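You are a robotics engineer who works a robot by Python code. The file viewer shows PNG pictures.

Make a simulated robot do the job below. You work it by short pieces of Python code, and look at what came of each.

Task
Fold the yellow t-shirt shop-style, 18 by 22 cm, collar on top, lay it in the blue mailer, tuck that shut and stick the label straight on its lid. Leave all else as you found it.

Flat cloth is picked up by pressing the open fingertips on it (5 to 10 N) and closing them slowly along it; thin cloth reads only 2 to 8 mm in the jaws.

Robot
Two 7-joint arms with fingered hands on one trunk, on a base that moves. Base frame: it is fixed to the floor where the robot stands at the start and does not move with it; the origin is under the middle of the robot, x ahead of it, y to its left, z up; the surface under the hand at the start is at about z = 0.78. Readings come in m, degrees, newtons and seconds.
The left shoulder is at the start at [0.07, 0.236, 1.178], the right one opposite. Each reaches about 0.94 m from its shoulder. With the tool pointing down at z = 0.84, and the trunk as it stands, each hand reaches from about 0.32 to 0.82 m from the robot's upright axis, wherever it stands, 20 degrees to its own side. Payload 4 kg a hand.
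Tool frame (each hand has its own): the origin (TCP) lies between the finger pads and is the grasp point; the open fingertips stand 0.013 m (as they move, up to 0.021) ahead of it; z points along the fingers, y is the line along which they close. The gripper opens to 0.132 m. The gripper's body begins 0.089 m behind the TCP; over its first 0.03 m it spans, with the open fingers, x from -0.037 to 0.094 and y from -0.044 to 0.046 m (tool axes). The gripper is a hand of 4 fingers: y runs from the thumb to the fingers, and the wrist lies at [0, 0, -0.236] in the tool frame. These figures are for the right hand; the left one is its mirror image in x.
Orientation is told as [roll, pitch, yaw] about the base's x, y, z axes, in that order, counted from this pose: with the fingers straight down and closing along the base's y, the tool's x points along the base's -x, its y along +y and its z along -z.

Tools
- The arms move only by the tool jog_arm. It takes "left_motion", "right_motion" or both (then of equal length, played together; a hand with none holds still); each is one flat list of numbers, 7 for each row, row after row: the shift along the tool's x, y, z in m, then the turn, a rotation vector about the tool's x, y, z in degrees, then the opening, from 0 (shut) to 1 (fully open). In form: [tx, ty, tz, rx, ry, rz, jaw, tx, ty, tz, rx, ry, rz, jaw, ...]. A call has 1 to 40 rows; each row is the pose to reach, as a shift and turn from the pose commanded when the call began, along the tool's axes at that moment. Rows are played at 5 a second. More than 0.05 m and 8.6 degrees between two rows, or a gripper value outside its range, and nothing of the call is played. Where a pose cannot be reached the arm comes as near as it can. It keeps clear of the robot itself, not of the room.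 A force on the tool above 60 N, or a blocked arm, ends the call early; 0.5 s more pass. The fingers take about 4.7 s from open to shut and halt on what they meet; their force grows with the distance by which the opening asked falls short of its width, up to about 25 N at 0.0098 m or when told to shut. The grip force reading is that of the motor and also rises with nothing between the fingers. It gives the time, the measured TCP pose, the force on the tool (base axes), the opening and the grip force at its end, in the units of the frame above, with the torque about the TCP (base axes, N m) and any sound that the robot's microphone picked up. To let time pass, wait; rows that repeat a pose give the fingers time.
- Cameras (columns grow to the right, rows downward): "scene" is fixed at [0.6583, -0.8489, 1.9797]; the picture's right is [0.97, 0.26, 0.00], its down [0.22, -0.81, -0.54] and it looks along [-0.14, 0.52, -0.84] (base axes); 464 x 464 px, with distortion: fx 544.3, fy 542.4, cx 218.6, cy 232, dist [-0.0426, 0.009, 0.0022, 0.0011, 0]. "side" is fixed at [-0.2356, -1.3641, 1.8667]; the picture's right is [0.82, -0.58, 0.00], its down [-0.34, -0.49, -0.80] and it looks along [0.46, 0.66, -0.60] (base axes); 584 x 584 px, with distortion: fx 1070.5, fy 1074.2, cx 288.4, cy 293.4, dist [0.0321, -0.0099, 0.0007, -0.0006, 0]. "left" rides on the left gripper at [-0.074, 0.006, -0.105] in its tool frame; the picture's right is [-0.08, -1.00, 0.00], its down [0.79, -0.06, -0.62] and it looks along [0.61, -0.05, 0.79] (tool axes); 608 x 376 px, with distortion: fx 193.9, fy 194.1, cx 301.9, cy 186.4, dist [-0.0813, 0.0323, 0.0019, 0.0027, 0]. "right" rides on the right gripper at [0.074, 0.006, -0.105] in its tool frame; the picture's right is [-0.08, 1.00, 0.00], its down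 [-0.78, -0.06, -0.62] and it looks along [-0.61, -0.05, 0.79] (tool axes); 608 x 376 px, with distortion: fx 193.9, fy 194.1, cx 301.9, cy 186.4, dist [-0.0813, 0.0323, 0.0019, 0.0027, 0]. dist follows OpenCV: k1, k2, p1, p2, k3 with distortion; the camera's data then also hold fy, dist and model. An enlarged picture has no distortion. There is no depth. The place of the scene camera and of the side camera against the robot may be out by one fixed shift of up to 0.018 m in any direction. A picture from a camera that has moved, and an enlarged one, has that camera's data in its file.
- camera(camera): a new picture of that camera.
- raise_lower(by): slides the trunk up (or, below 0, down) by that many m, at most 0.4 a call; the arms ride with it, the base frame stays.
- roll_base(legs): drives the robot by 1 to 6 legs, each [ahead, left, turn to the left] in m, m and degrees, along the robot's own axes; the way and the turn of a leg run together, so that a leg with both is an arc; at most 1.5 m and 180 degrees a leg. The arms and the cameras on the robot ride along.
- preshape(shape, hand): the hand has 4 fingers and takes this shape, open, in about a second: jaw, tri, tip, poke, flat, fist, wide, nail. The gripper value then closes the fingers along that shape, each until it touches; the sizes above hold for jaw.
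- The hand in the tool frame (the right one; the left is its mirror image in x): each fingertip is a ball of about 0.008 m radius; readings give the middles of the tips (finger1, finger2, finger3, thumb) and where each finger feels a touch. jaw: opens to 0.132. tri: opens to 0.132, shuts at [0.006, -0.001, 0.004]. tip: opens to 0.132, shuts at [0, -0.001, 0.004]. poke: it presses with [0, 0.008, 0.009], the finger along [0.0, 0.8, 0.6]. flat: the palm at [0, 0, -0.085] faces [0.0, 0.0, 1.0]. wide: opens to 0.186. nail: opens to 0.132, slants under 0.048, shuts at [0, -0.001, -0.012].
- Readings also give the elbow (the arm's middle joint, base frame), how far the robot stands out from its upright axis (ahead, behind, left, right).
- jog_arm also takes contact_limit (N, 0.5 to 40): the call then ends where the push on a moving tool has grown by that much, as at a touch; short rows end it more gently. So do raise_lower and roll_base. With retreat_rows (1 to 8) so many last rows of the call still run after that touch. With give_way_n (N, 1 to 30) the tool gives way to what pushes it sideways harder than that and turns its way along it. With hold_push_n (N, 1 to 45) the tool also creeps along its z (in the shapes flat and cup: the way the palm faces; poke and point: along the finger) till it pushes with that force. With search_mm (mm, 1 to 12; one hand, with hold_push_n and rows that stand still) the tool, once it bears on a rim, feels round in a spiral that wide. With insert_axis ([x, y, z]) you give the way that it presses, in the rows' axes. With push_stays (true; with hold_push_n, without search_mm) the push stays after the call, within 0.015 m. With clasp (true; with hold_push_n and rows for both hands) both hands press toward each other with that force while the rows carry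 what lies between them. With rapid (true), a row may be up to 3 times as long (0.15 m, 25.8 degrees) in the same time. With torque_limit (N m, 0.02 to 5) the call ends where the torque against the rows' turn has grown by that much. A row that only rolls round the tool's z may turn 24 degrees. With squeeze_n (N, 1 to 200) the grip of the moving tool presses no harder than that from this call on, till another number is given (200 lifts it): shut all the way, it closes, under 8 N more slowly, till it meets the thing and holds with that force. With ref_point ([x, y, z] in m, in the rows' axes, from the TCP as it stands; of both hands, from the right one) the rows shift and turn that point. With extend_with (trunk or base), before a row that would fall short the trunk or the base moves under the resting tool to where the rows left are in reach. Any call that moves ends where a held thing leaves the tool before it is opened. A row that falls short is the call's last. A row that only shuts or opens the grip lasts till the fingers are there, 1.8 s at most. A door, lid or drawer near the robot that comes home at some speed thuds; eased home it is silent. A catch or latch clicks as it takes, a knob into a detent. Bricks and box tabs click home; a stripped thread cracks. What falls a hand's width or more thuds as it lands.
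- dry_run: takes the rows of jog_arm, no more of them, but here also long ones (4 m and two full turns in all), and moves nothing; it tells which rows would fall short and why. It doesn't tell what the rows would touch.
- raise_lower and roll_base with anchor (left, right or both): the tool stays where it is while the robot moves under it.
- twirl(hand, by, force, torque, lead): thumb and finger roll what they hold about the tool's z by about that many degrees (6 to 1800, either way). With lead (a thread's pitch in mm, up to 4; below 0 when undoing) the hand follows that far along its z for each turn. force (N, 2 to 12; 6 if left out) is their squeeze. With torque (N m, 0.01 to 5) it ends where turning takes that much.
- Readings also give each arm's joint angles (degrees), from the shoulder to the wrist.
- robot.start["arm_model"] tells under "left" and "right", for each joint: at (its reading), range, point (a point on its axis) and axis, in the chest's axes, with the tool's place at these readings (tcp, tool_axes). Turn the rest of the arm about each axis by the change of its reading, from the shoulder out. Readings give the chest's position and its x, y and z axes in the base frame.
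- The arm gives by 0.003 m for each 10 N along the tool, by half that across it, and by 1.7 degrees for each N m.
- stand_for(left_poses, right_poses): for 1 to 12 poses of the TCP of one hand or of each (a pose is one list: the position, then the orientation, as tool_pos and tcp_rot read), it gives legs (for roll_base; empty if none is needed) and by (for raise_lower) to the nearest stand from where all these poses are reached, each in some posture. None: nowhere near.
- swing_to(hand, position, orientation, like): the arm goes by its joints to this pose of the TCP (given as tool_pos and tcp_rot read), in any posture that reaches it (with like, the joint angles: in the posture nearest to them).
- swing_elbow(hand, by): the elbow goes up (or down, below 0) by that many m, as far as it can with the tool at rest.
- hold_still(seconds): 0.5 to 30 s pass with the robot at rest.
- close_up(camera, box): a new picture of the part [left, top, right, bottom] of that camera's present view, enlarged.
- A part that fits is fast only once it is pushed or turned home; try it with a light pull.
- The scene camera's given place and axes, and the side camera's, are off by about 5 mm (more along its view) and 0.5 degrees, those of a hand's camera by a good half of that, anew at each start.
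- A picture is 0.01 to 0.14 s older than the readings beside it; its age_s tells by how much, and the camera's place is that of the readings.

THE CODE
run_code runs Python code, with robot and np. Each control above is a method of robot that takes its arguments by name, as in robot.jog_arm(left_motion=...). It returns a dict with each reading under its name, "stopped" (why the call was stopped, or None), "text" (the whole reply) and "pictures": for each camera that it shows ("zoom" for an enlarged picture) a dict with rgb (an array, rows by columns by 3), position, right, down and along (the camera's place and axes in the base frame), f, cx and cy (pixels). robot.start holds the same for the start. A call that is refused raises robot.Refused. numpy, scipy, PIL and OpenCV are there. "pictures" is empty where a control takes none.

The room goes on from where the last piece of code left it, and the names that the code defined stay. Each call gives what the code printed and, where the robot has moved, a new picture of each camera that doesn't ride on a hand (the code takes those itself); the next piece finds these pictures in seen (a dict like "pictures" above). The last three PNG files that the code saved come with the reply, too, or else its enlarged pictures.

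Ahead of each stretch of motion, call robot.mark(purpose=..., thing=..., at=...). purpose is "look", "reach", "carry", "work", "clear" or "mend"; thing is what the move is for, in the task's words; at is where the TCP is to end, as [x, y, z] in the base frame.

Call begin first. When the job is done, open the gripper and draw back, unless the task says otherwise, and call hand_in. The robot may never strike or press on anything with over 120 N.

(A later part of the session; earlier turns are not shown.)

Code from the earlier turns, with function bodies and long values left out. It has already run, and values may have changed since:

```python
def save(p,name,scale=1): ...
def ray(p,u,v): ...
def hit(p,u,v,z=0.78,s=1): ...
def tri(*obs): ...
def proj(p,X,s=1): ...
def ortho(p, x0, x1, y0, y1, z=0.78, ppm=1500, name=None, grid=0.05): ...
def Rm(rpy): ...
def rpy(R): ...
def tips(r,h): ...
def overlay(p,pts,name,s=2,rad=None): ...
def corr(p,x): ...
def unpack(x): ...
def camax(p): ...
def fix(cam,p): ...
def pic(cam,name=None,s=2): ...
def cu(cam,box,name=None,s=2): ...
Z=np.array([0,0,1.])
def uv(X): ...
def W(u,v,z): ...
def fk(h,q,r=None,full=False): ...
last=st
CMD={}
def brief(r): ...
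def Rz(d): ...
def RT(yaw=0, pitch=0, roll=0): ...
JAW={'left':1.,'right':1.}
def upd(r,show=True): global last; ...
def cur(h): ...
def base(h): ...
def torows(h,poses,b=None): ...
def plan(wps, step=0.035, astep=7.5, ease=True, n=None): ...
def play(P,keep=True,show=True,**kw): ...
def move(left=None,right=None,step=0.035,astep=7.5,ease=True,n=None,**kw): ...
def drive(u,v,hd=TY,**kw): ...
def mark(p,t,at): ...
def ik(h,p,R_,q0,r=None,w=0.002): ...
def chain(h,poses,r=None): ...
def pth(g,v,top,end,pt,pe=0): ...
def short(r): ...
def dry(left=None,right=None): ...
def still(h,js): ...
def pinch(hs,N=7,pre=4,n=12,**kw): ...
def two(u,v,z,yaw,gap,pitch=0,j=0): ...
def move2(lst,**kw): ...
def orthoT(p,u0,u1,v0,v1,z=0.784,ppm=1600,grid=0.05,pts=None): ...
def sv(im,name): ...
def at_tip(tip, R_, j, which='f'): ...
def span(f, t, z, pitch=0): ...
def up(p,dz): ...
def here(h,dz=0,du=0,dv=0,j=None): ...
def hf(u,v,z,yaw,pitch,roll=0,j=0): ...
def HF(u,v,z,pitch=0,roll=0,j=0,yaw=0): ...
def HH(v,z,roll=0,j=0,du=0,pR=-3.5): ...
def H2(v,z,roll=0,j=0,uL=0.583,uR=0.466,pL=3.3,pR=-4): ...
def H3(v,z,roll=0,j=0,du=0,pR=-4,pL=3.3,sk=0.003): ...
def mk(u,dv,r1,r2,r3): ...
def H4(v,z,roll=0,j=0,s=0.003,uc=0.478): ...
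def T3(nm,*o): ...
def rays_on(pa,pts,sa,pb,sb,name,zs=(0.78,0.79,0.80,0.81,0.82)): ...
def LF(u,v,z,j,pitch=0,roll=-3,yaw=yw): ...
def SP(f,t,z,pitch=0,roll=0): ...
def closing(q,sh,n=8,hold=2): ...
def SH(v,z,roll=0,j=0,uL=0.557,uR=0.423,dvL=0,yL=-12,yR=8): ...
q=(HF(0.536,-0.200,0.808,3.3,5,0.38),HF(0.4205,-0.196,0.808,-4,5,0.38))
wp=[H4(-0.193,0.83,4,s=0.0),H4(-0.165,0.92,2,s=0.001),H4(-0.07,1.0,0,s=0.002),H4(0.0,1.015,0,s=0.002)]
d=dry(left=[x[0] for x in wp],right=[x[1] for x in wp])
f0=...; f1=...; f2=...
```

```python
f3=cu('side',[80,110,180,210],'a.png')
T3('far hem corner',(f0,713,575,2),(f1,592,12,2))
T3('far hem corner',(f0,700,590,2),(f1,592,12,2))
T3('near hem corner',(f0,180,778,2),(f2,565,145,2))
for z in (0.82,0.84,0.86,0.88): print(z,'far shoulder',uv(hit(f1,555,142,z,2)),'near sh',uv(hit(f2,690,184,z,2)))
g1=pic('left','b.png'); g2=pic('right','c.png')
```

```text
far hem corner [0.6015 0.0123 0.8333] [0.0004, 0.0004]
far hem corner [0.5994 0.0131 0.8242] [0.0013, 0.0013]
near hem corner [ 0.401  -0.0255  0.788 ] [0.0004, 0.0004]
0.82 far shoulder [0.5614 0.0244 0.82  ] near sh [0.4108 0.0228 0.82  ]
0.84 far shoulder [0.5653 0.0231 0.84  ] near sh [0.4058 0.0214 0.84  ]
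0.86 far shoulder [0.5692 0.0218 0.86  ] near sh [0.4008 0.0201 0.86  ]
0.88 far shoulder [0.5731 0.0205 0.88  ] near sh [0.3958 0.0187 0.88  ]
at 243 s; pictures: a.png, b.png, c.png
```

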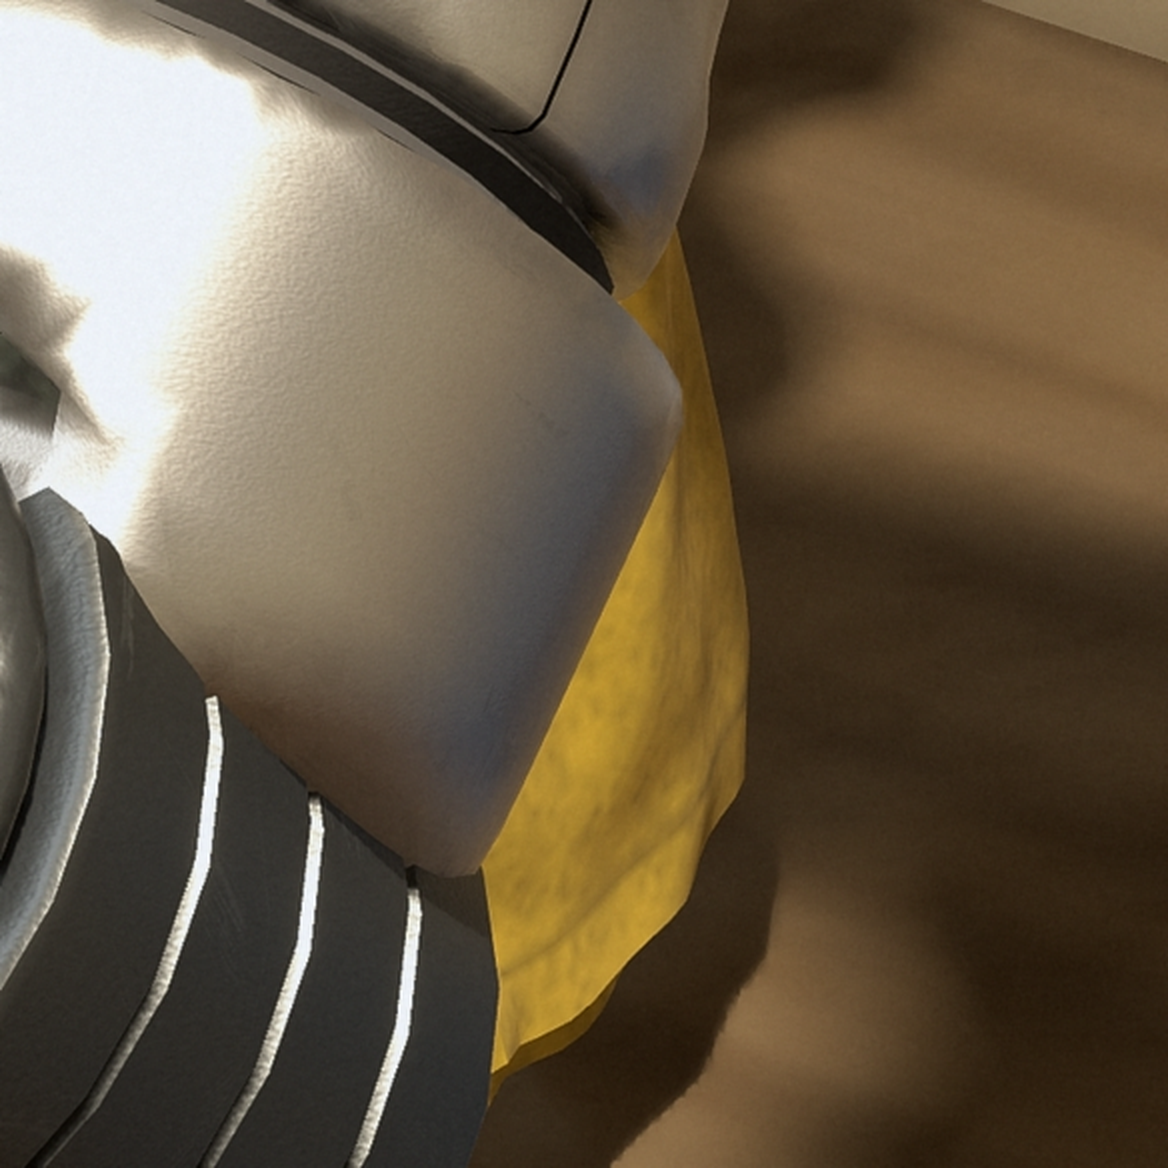

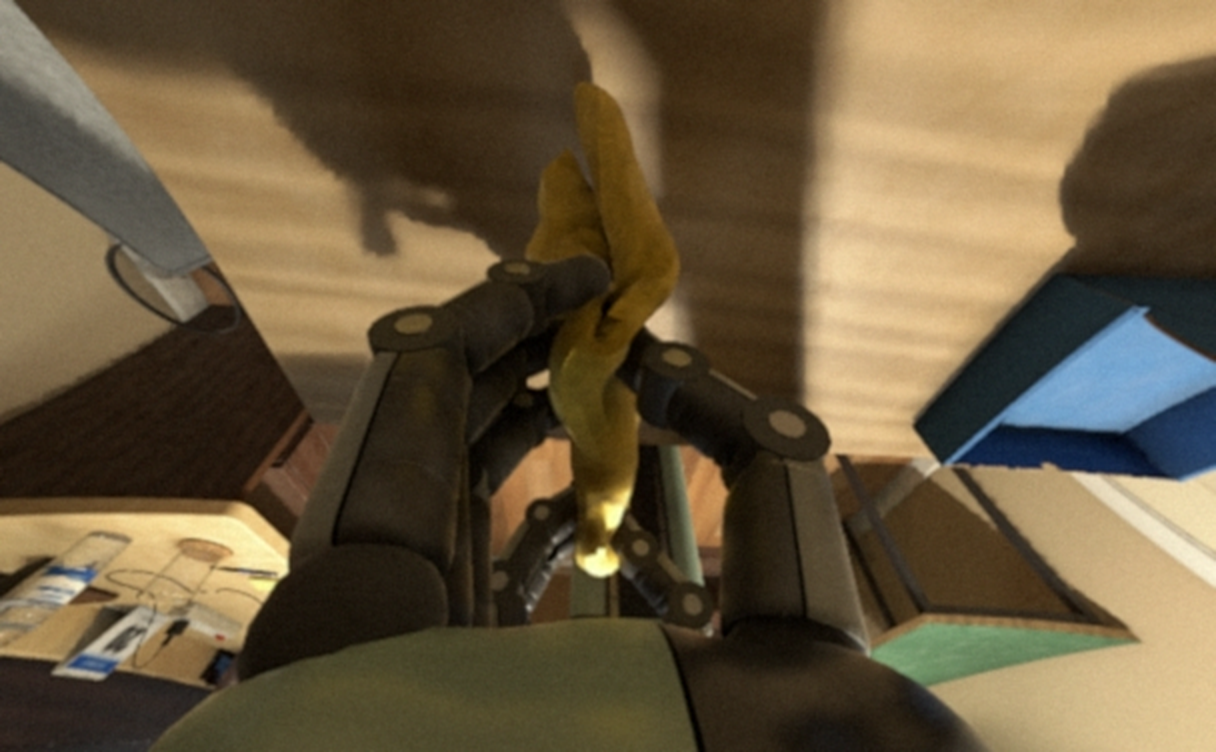

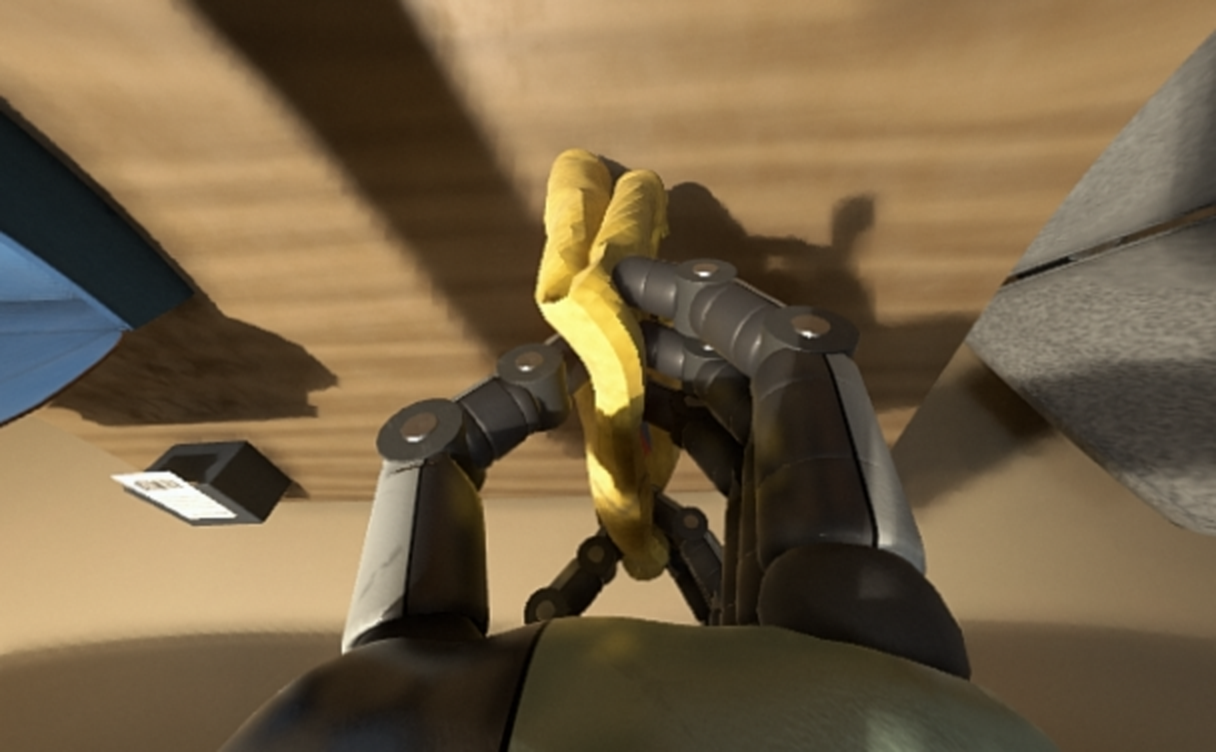

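```python
s_=0.002
wp=[H4(0.04,1.005,16,s=s_),H4(0.05,0.985,23,s=s_),H4(0.015,0.970,23,s=s_),H4(-0.04,0.932,22,s=s_),H4(-0.10,0.875,20,s=s_),H4(-0.155,0.822,17,s=s_)]
d=dry(left=[x[0] for x in wp],right=[x[1] for x in wp])
if 'every row' in d['text']:
    mark('mend','yellow t-shirt',wp[-1][1][0])
    move2(wp,step=0.02)
    f0=cu('scene',[185,95,315,225],'a.png'); f1=pic('left','b.png',2); f2=pic('right','c.png',2)
```

```text
every row is in reach
t 247.0 stopped: None
  left uvz [ 0.5379 -0.158   0.8185] rpyT [17.   3.1  0.9] F [-1.8  0.6 -0.5] w 0.0081 g 12.4 elb [ 0.38 -0.03  1.2 ] q [  98  -23 -125   50  -83   27 -110]
  right uvz [ 0.418  -0.1579  0.8188] rpyT [16.9 -3.7 -1.1] F [1.2 0.9 0. ] w 0.013 g 13.1 elb [ 0.37 -0.5   1.24] q [ 104   32 -120  125  -48   -6   89]
at 247 s; pictures: scene, side, a.png, b.png, c.png
```

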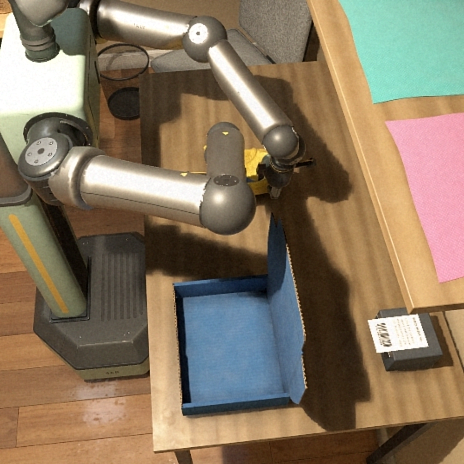

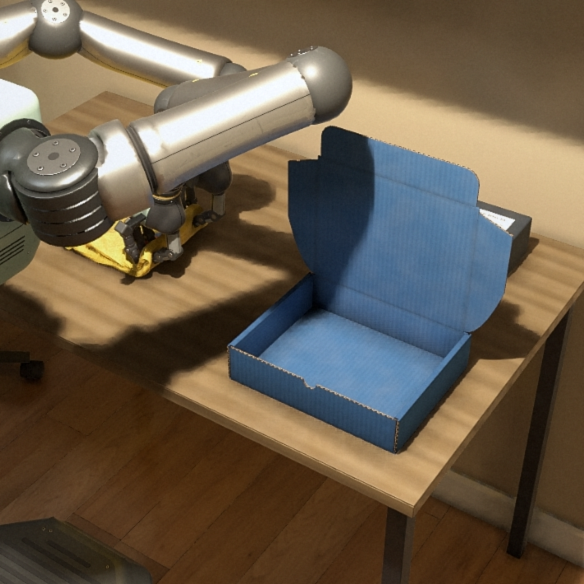

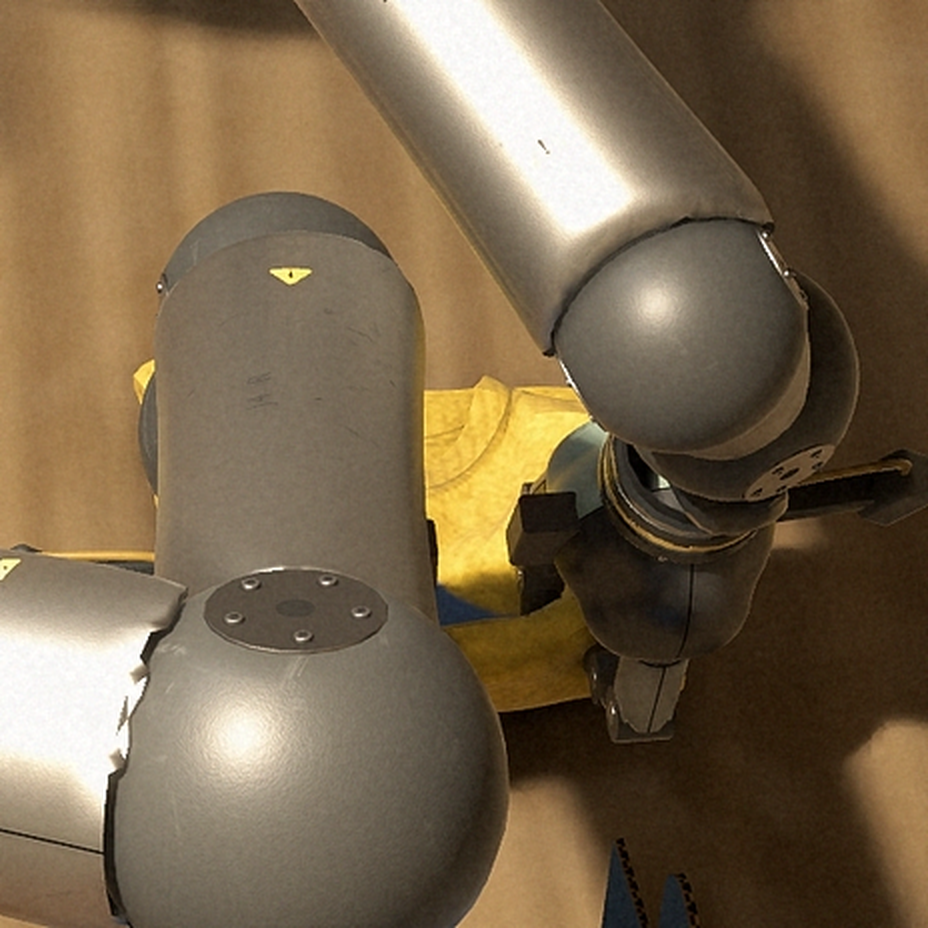

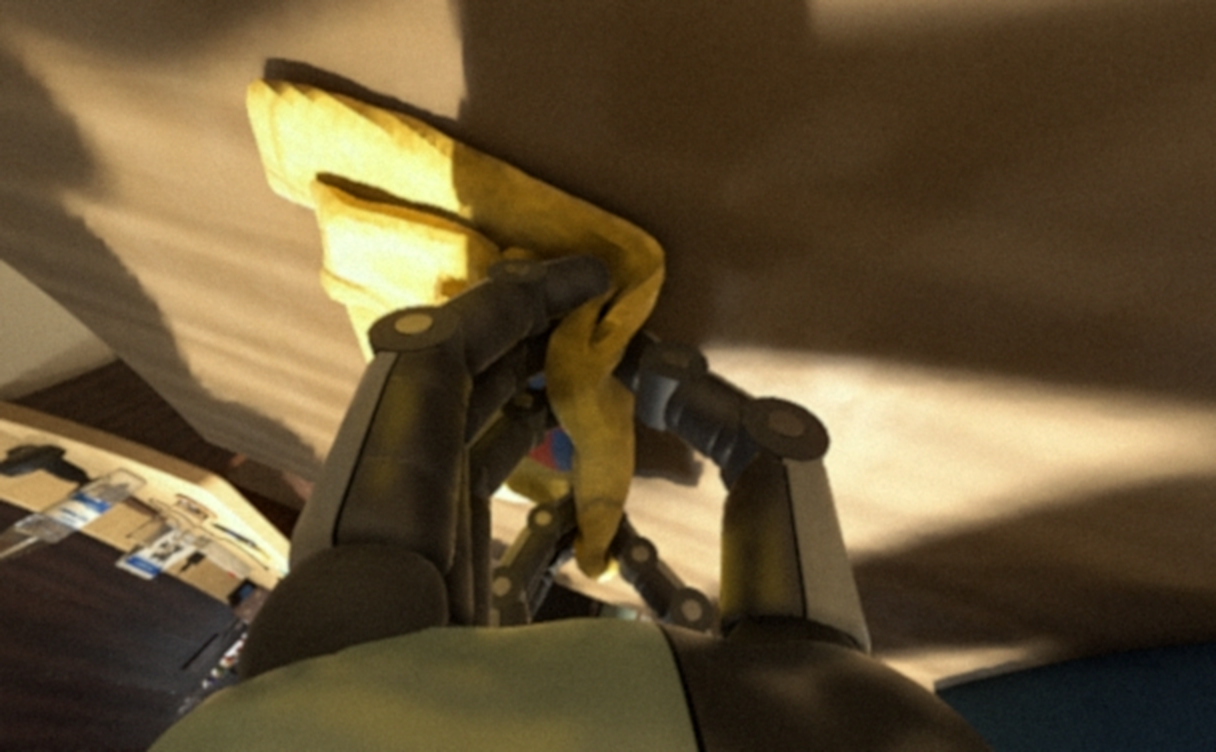

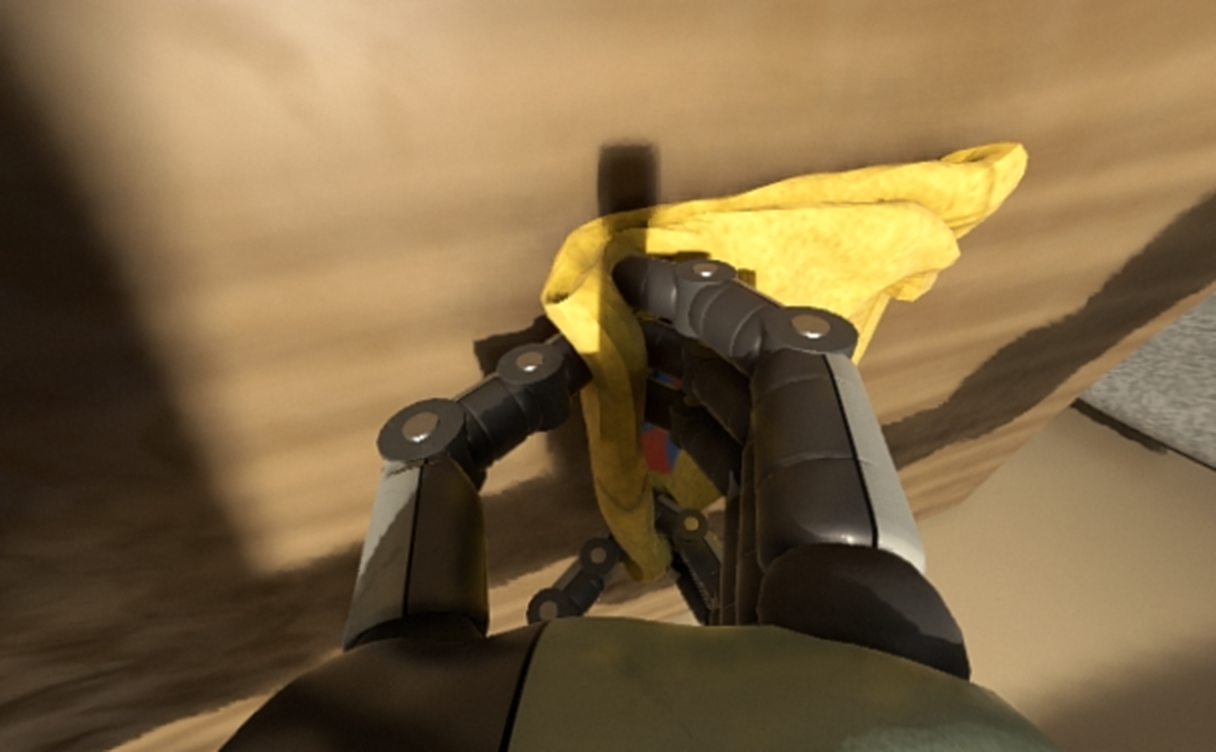

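```python
g1=cu('left',[100,20,340,200]); g2=cu('right',[280,40,530,200])
sv(np.vstack([orthoT(g1,0.49,0.63,-0.2,0.03,z=0.792,ppm=4000),orthoT(g2,0.35,0.49,-0.2,0.03,z=0.792,ppm=4000)]),'a.png')
f3=cu('side',[55,210,165,300],'b.png')
```

```text
at 247 s; pictures: a.png, b.png
```

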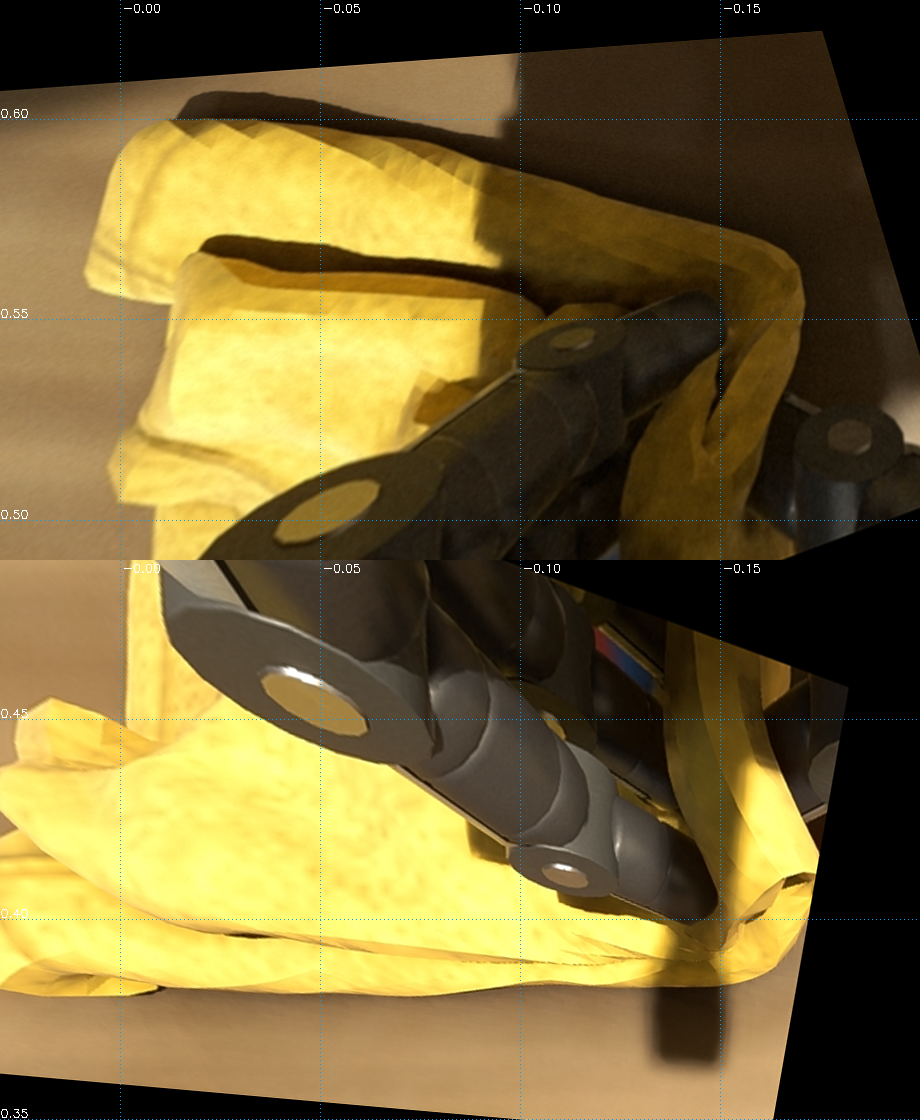

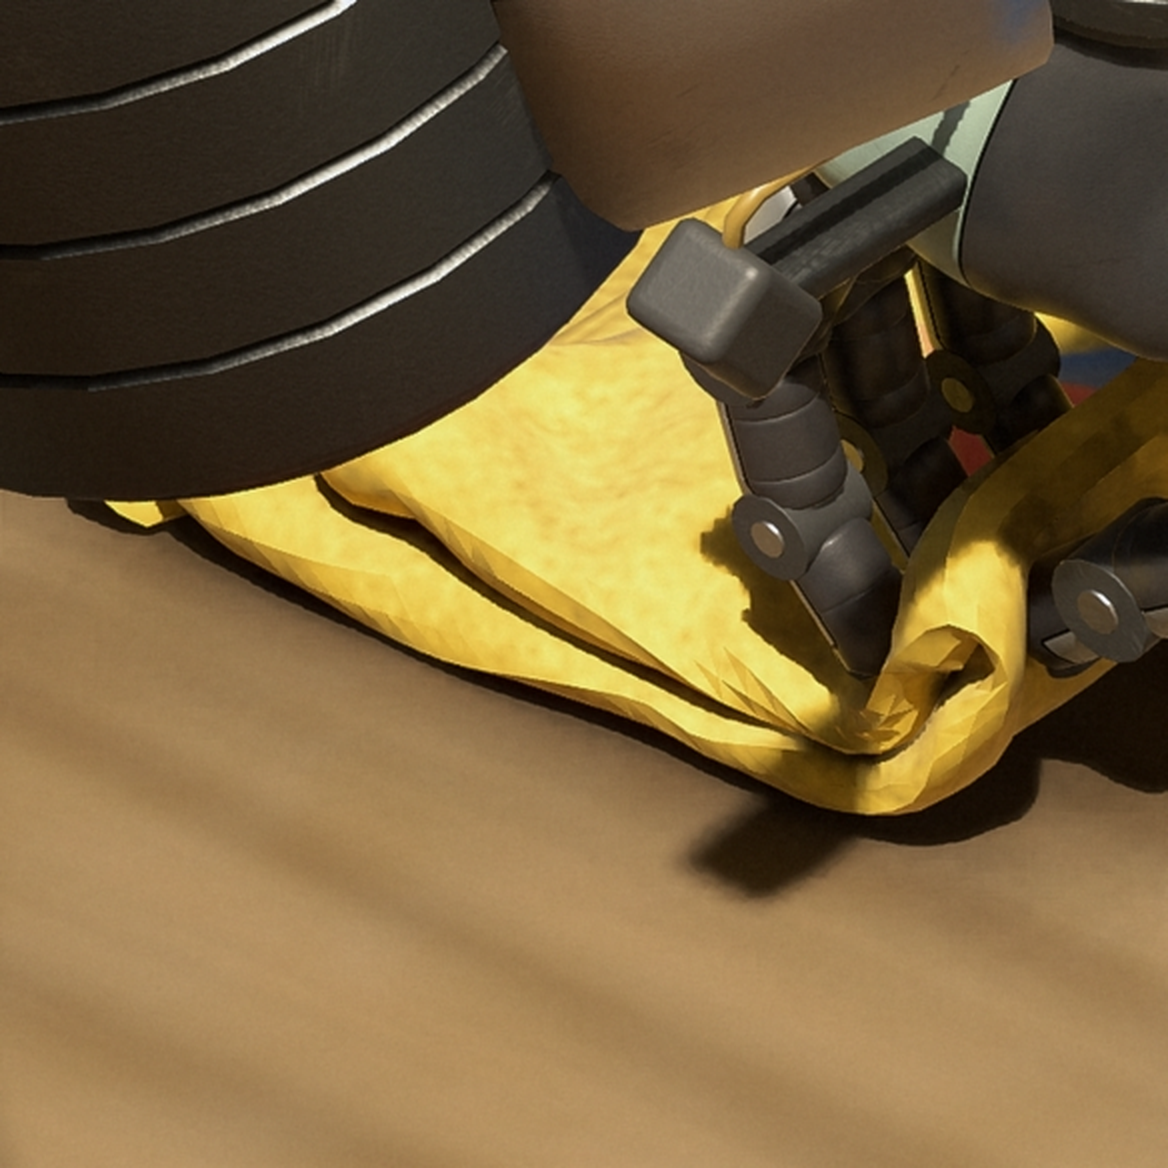

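```python
def chainplan(parts):
    # parts: list of (waypoint pairs, step, ease); returns rows for both hands
    sb=(dict(CMD),dict(JAW)); out={'left':[],'right':[]}
    for w,st,ez in parts:
        P=plan({'left':[x[0] for x in w],'right':[x[1] for x in w]},step=st,astep=8,ease=ez)
        for i,h in enumerate(('left','right')): out[h]+=P[h]; CMD[h]=w[-1][i][:2]; JAW[h]=w[-1][i][2]
    CMD.clear(); CMD.update(sb[0]); JAW.update(sb[1]); return out
w1=[H4(-0.17,0.822,13,0.12,s=s_),H4(-0.198,0.82,8,0.28,s=s_),H4(-0.232,0.82,2,0.38,s=s_)]
w2=[H4(-0.233,0.862,0,0.38,s=s_),(HF(0.56,-0.10,0.90,2,-3,0.33,25),HF(0.43,-0.215,0.895,-2,2,0.36,20)),(HF(0.57,0.02,0.90,0,-8,0.28,60),HF(0.48,-0.15,0.89,0,4,0.34,58)),(HF(0.57,0.075,0.885,0,-12,0.25,90),HF(0.535,-0.085,0.875,0,6,0.32,90))]
d=dry(left=[x[0] for x in w1+w2],right=[x[1] for x in w1+w2])
if 'every row' in d['text']:
    mark('mend','yellow t-shirt',w2[-1][1][0])
    play(chainplan([(w1,0.014,False),(w2,0.035,True)]))
    f1=cu('left',[150,90,400,290],'a.png'); f2=pic('right','b.png'); f3=cu('side',[50,160,240,310],'c.png',1.8); f0=cu('scene',[195,125,305,235])
```

```text
every row is in reach
t 251.9 stopped: None
  left uvz [0.5708 0.0742 0.8811] rpyT [ 0.3 12.2 89.9] F [-0.3 -0.4  0.4] w 0.0354 g 0.0 elb [0.35 0.33 1.24] q [ 104   39 -108   94  -69   17  -34]
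  right uvz [ 0.5347 -0.0863  0.8721] rpyT [ 0.  -5.6 90. ] F [-0.1  0.3  0. ] w 0.0421 g 0.1 elb [ 0.39 -0.35  1.31] q [ 115    5 -125   92  -51   24   -1]
at 252 s; pictures: scene, side, a.png, b.png, c.png
```

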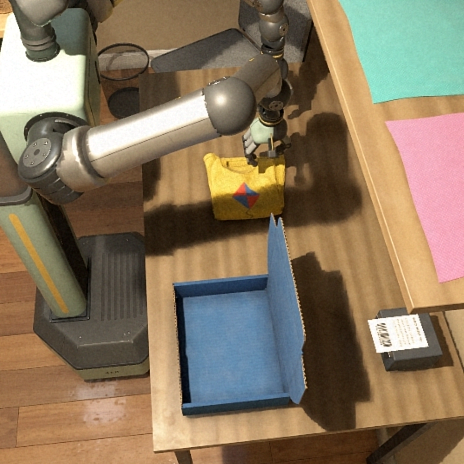

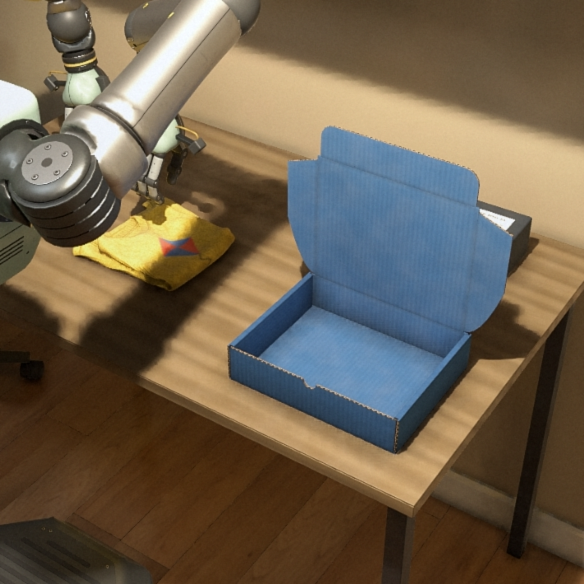

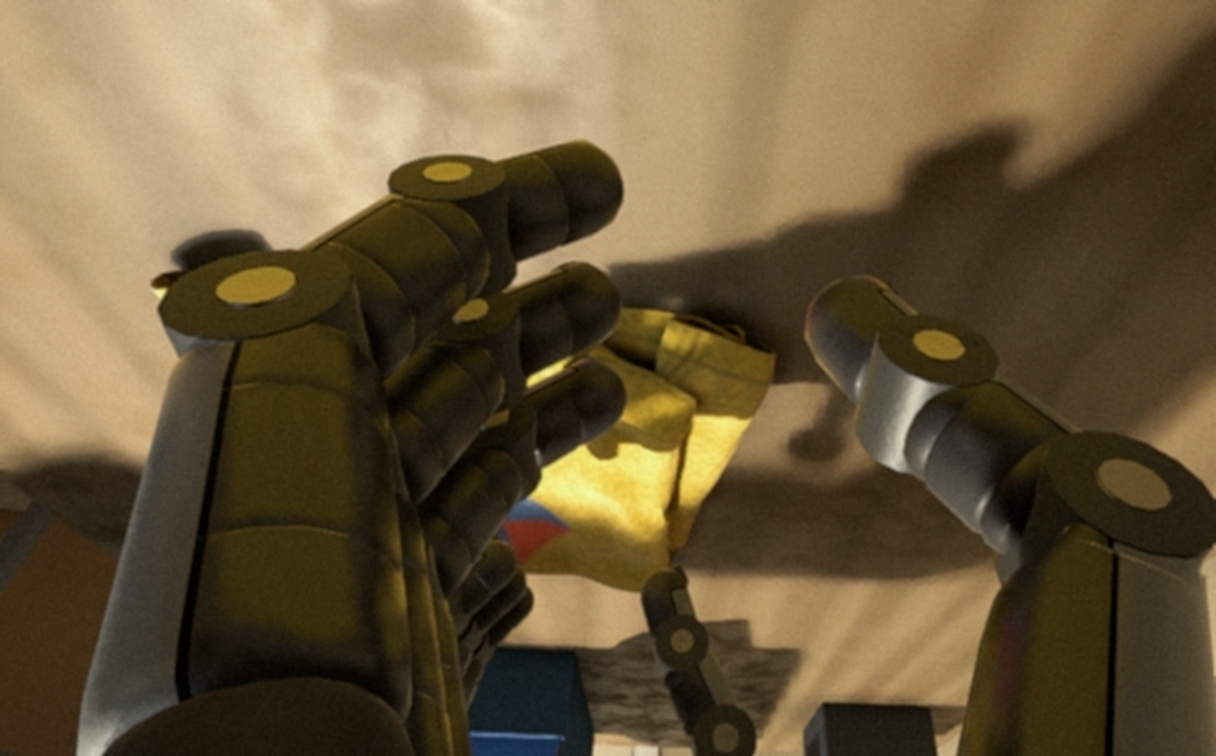

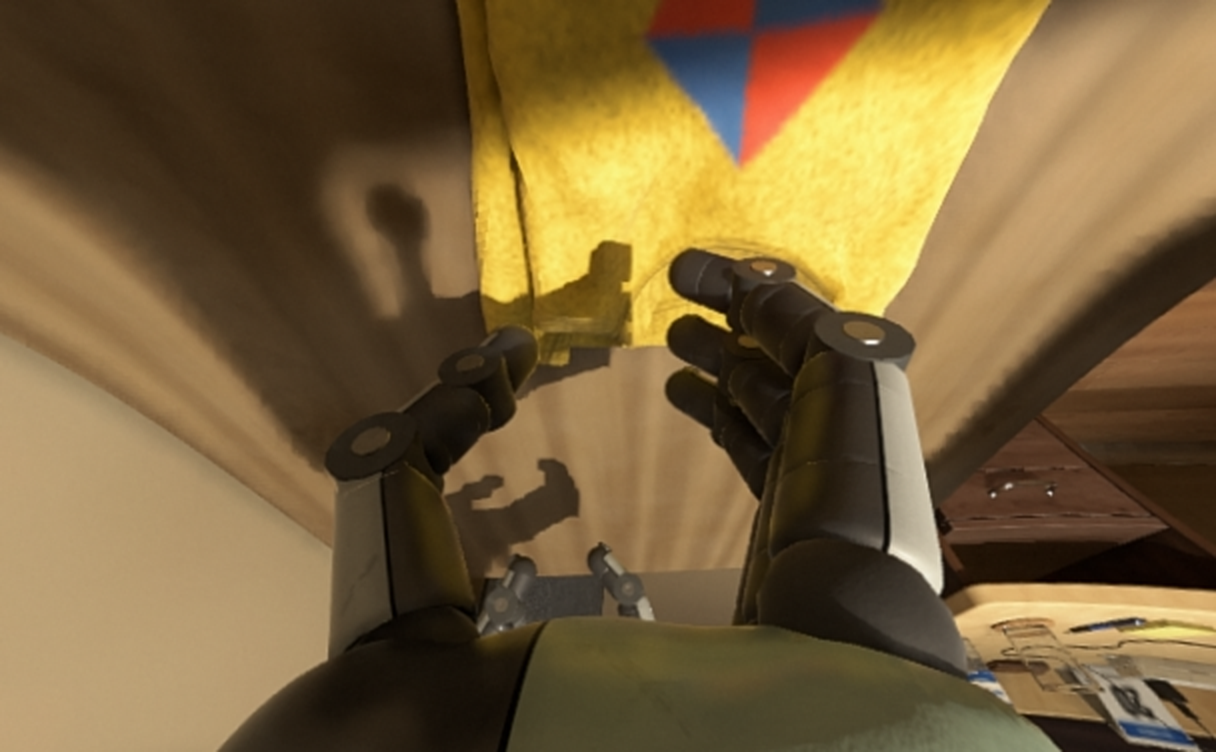

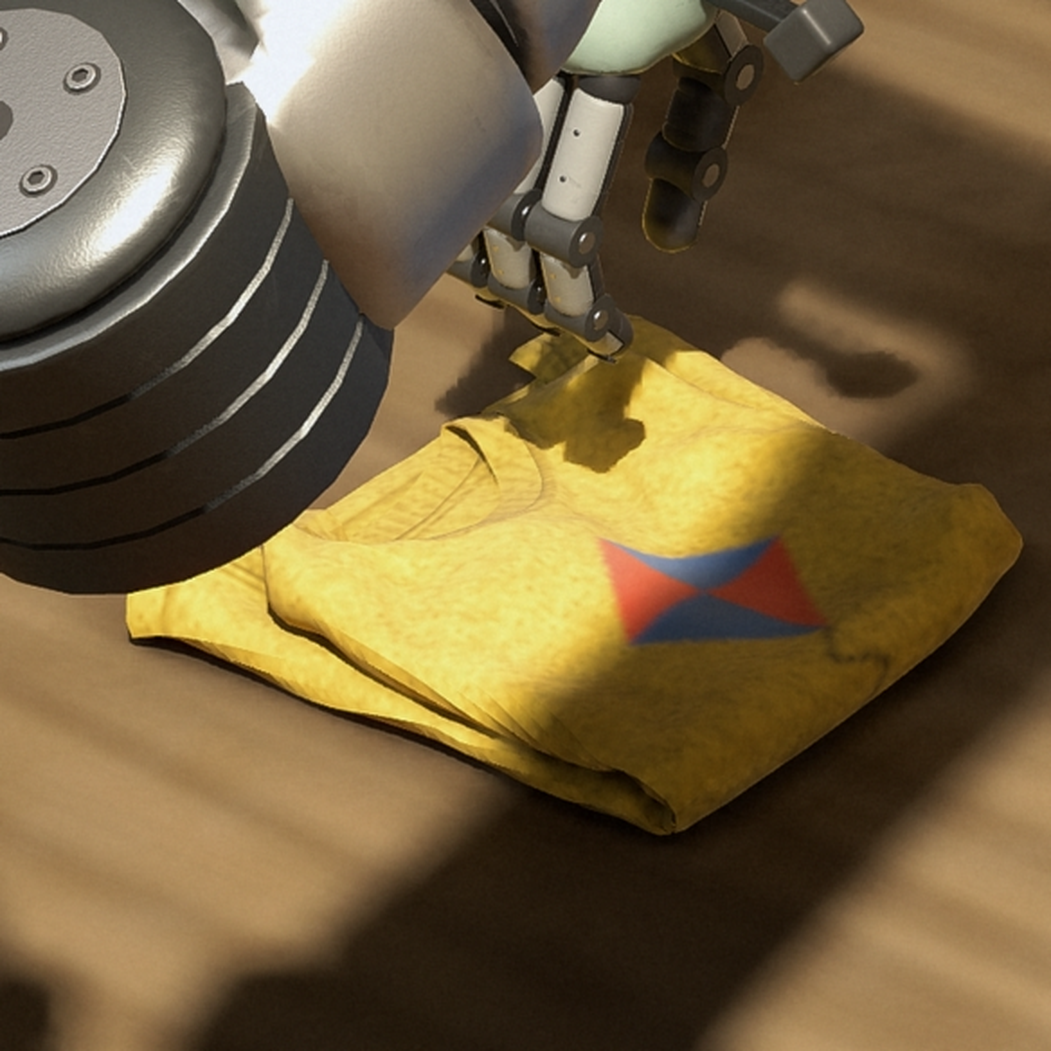

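```python
sv(orthoT(f0,0.35,0.62,-0.27,0.03,z=0.795,ppm=3400),'a.png')
g2=cu('right',[220,60,380,220],'b.png')
save(f0,'c.png',2)
```

```text
at 252 s; pictures: a.png, b.png, c.png
```

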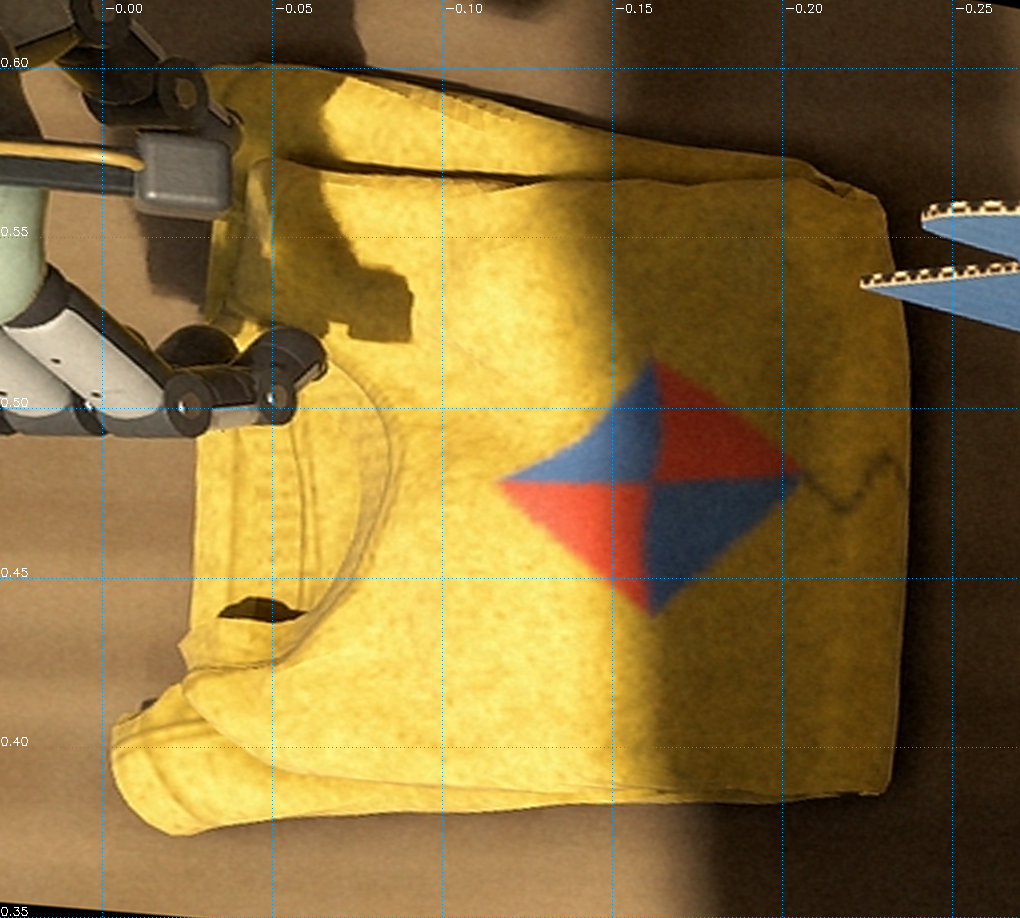

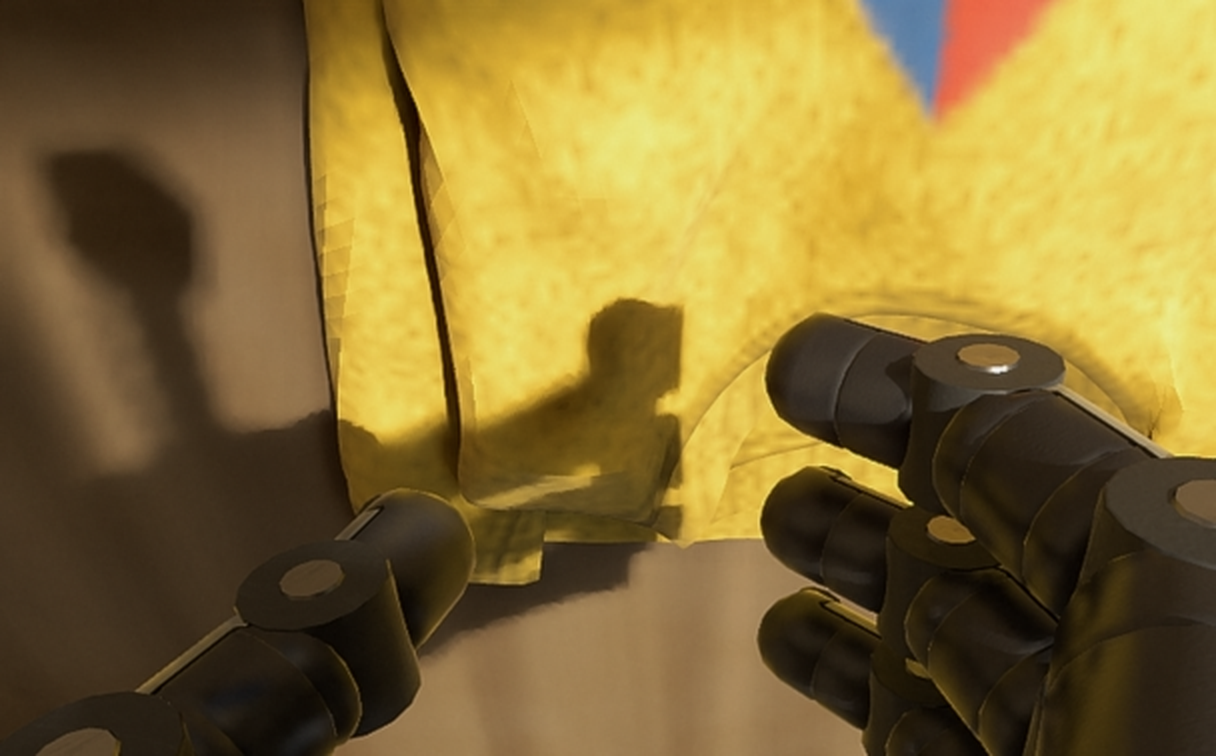

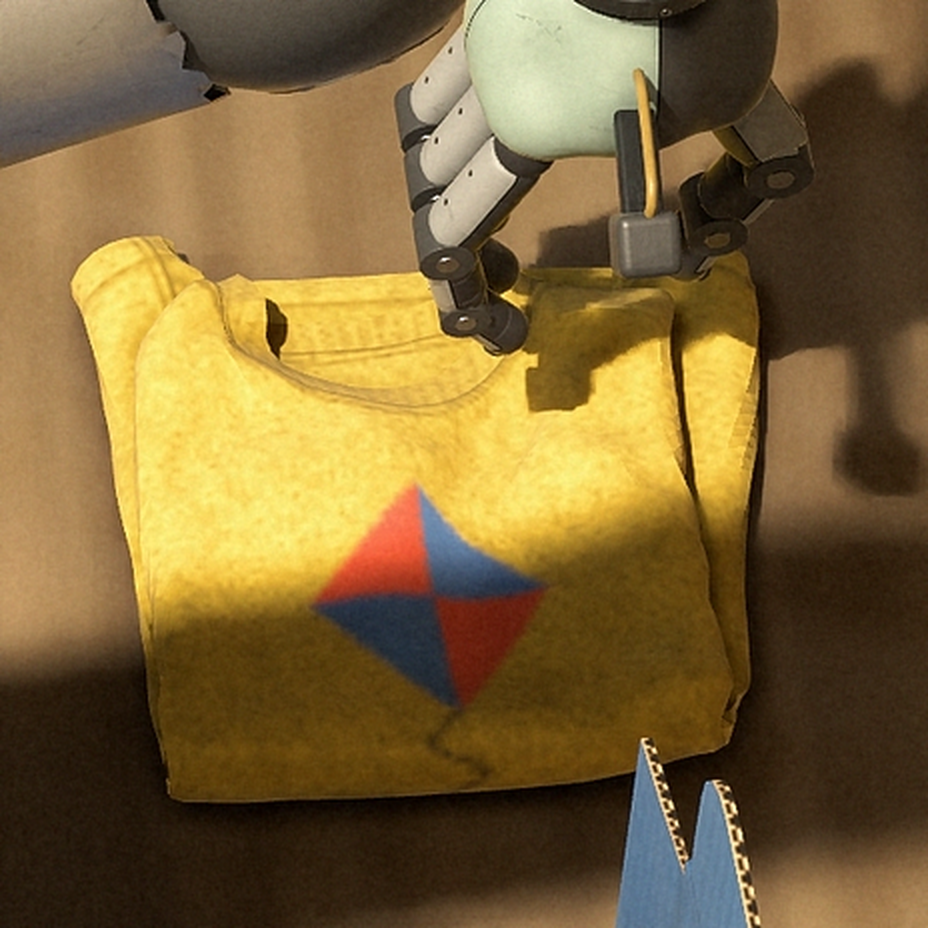

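```python
qR=SP((0.527,-0.069),(0.583,-0.069),0.809,3,3); print(uv(qR[0]),qR[2])
mark('mend','yellow t-shirt',qR[0])
move(right=[(qR[0]+Z*0.025,qR[1],qR[2]),qR],step=0.02)
T=tips(last,'right'); print(np.array([uv(t) for t in T]))
f1=cu('left',[200,120,400,290],'a.png'); f2=pic('right','b.png'); f3=cu('side',[120,170,220,270],'c.png',1.8)
```

```text
[ 0.554 -0.069  0.809] 0.2878787878787874
t 253.6 stopped: None
  left uvz [0.5708 0.074  0.8809] rpyT [ 0.3 12.2 89.8] F [-0.2 -1.   0.4] w 0.0354 g 0.0 elb [0.35 0.33 1.24] q [ 104   39 -108   94  -70   17  -34]
  right uvz [ 0.554  -0.0704  0.8055] rpyT [ 3.2 -2.6 89.8] F [0.  0.1 0.3] w 0.0375 g 0.0 elb [ 0.41 -0.3   1.25] q [ 105   -4 -128   76  -53   27   -7]
[[ 0.5272 -0.0929  0.8012]
 [ 0.5262 -0.0705  0.802 ]
 [ 0.527  -0.047   0.8031]
 [ 0.5812 -0.0703  0.7994]]
at 254 s; pictures: scene, side, a.png, b.png, c.png
```

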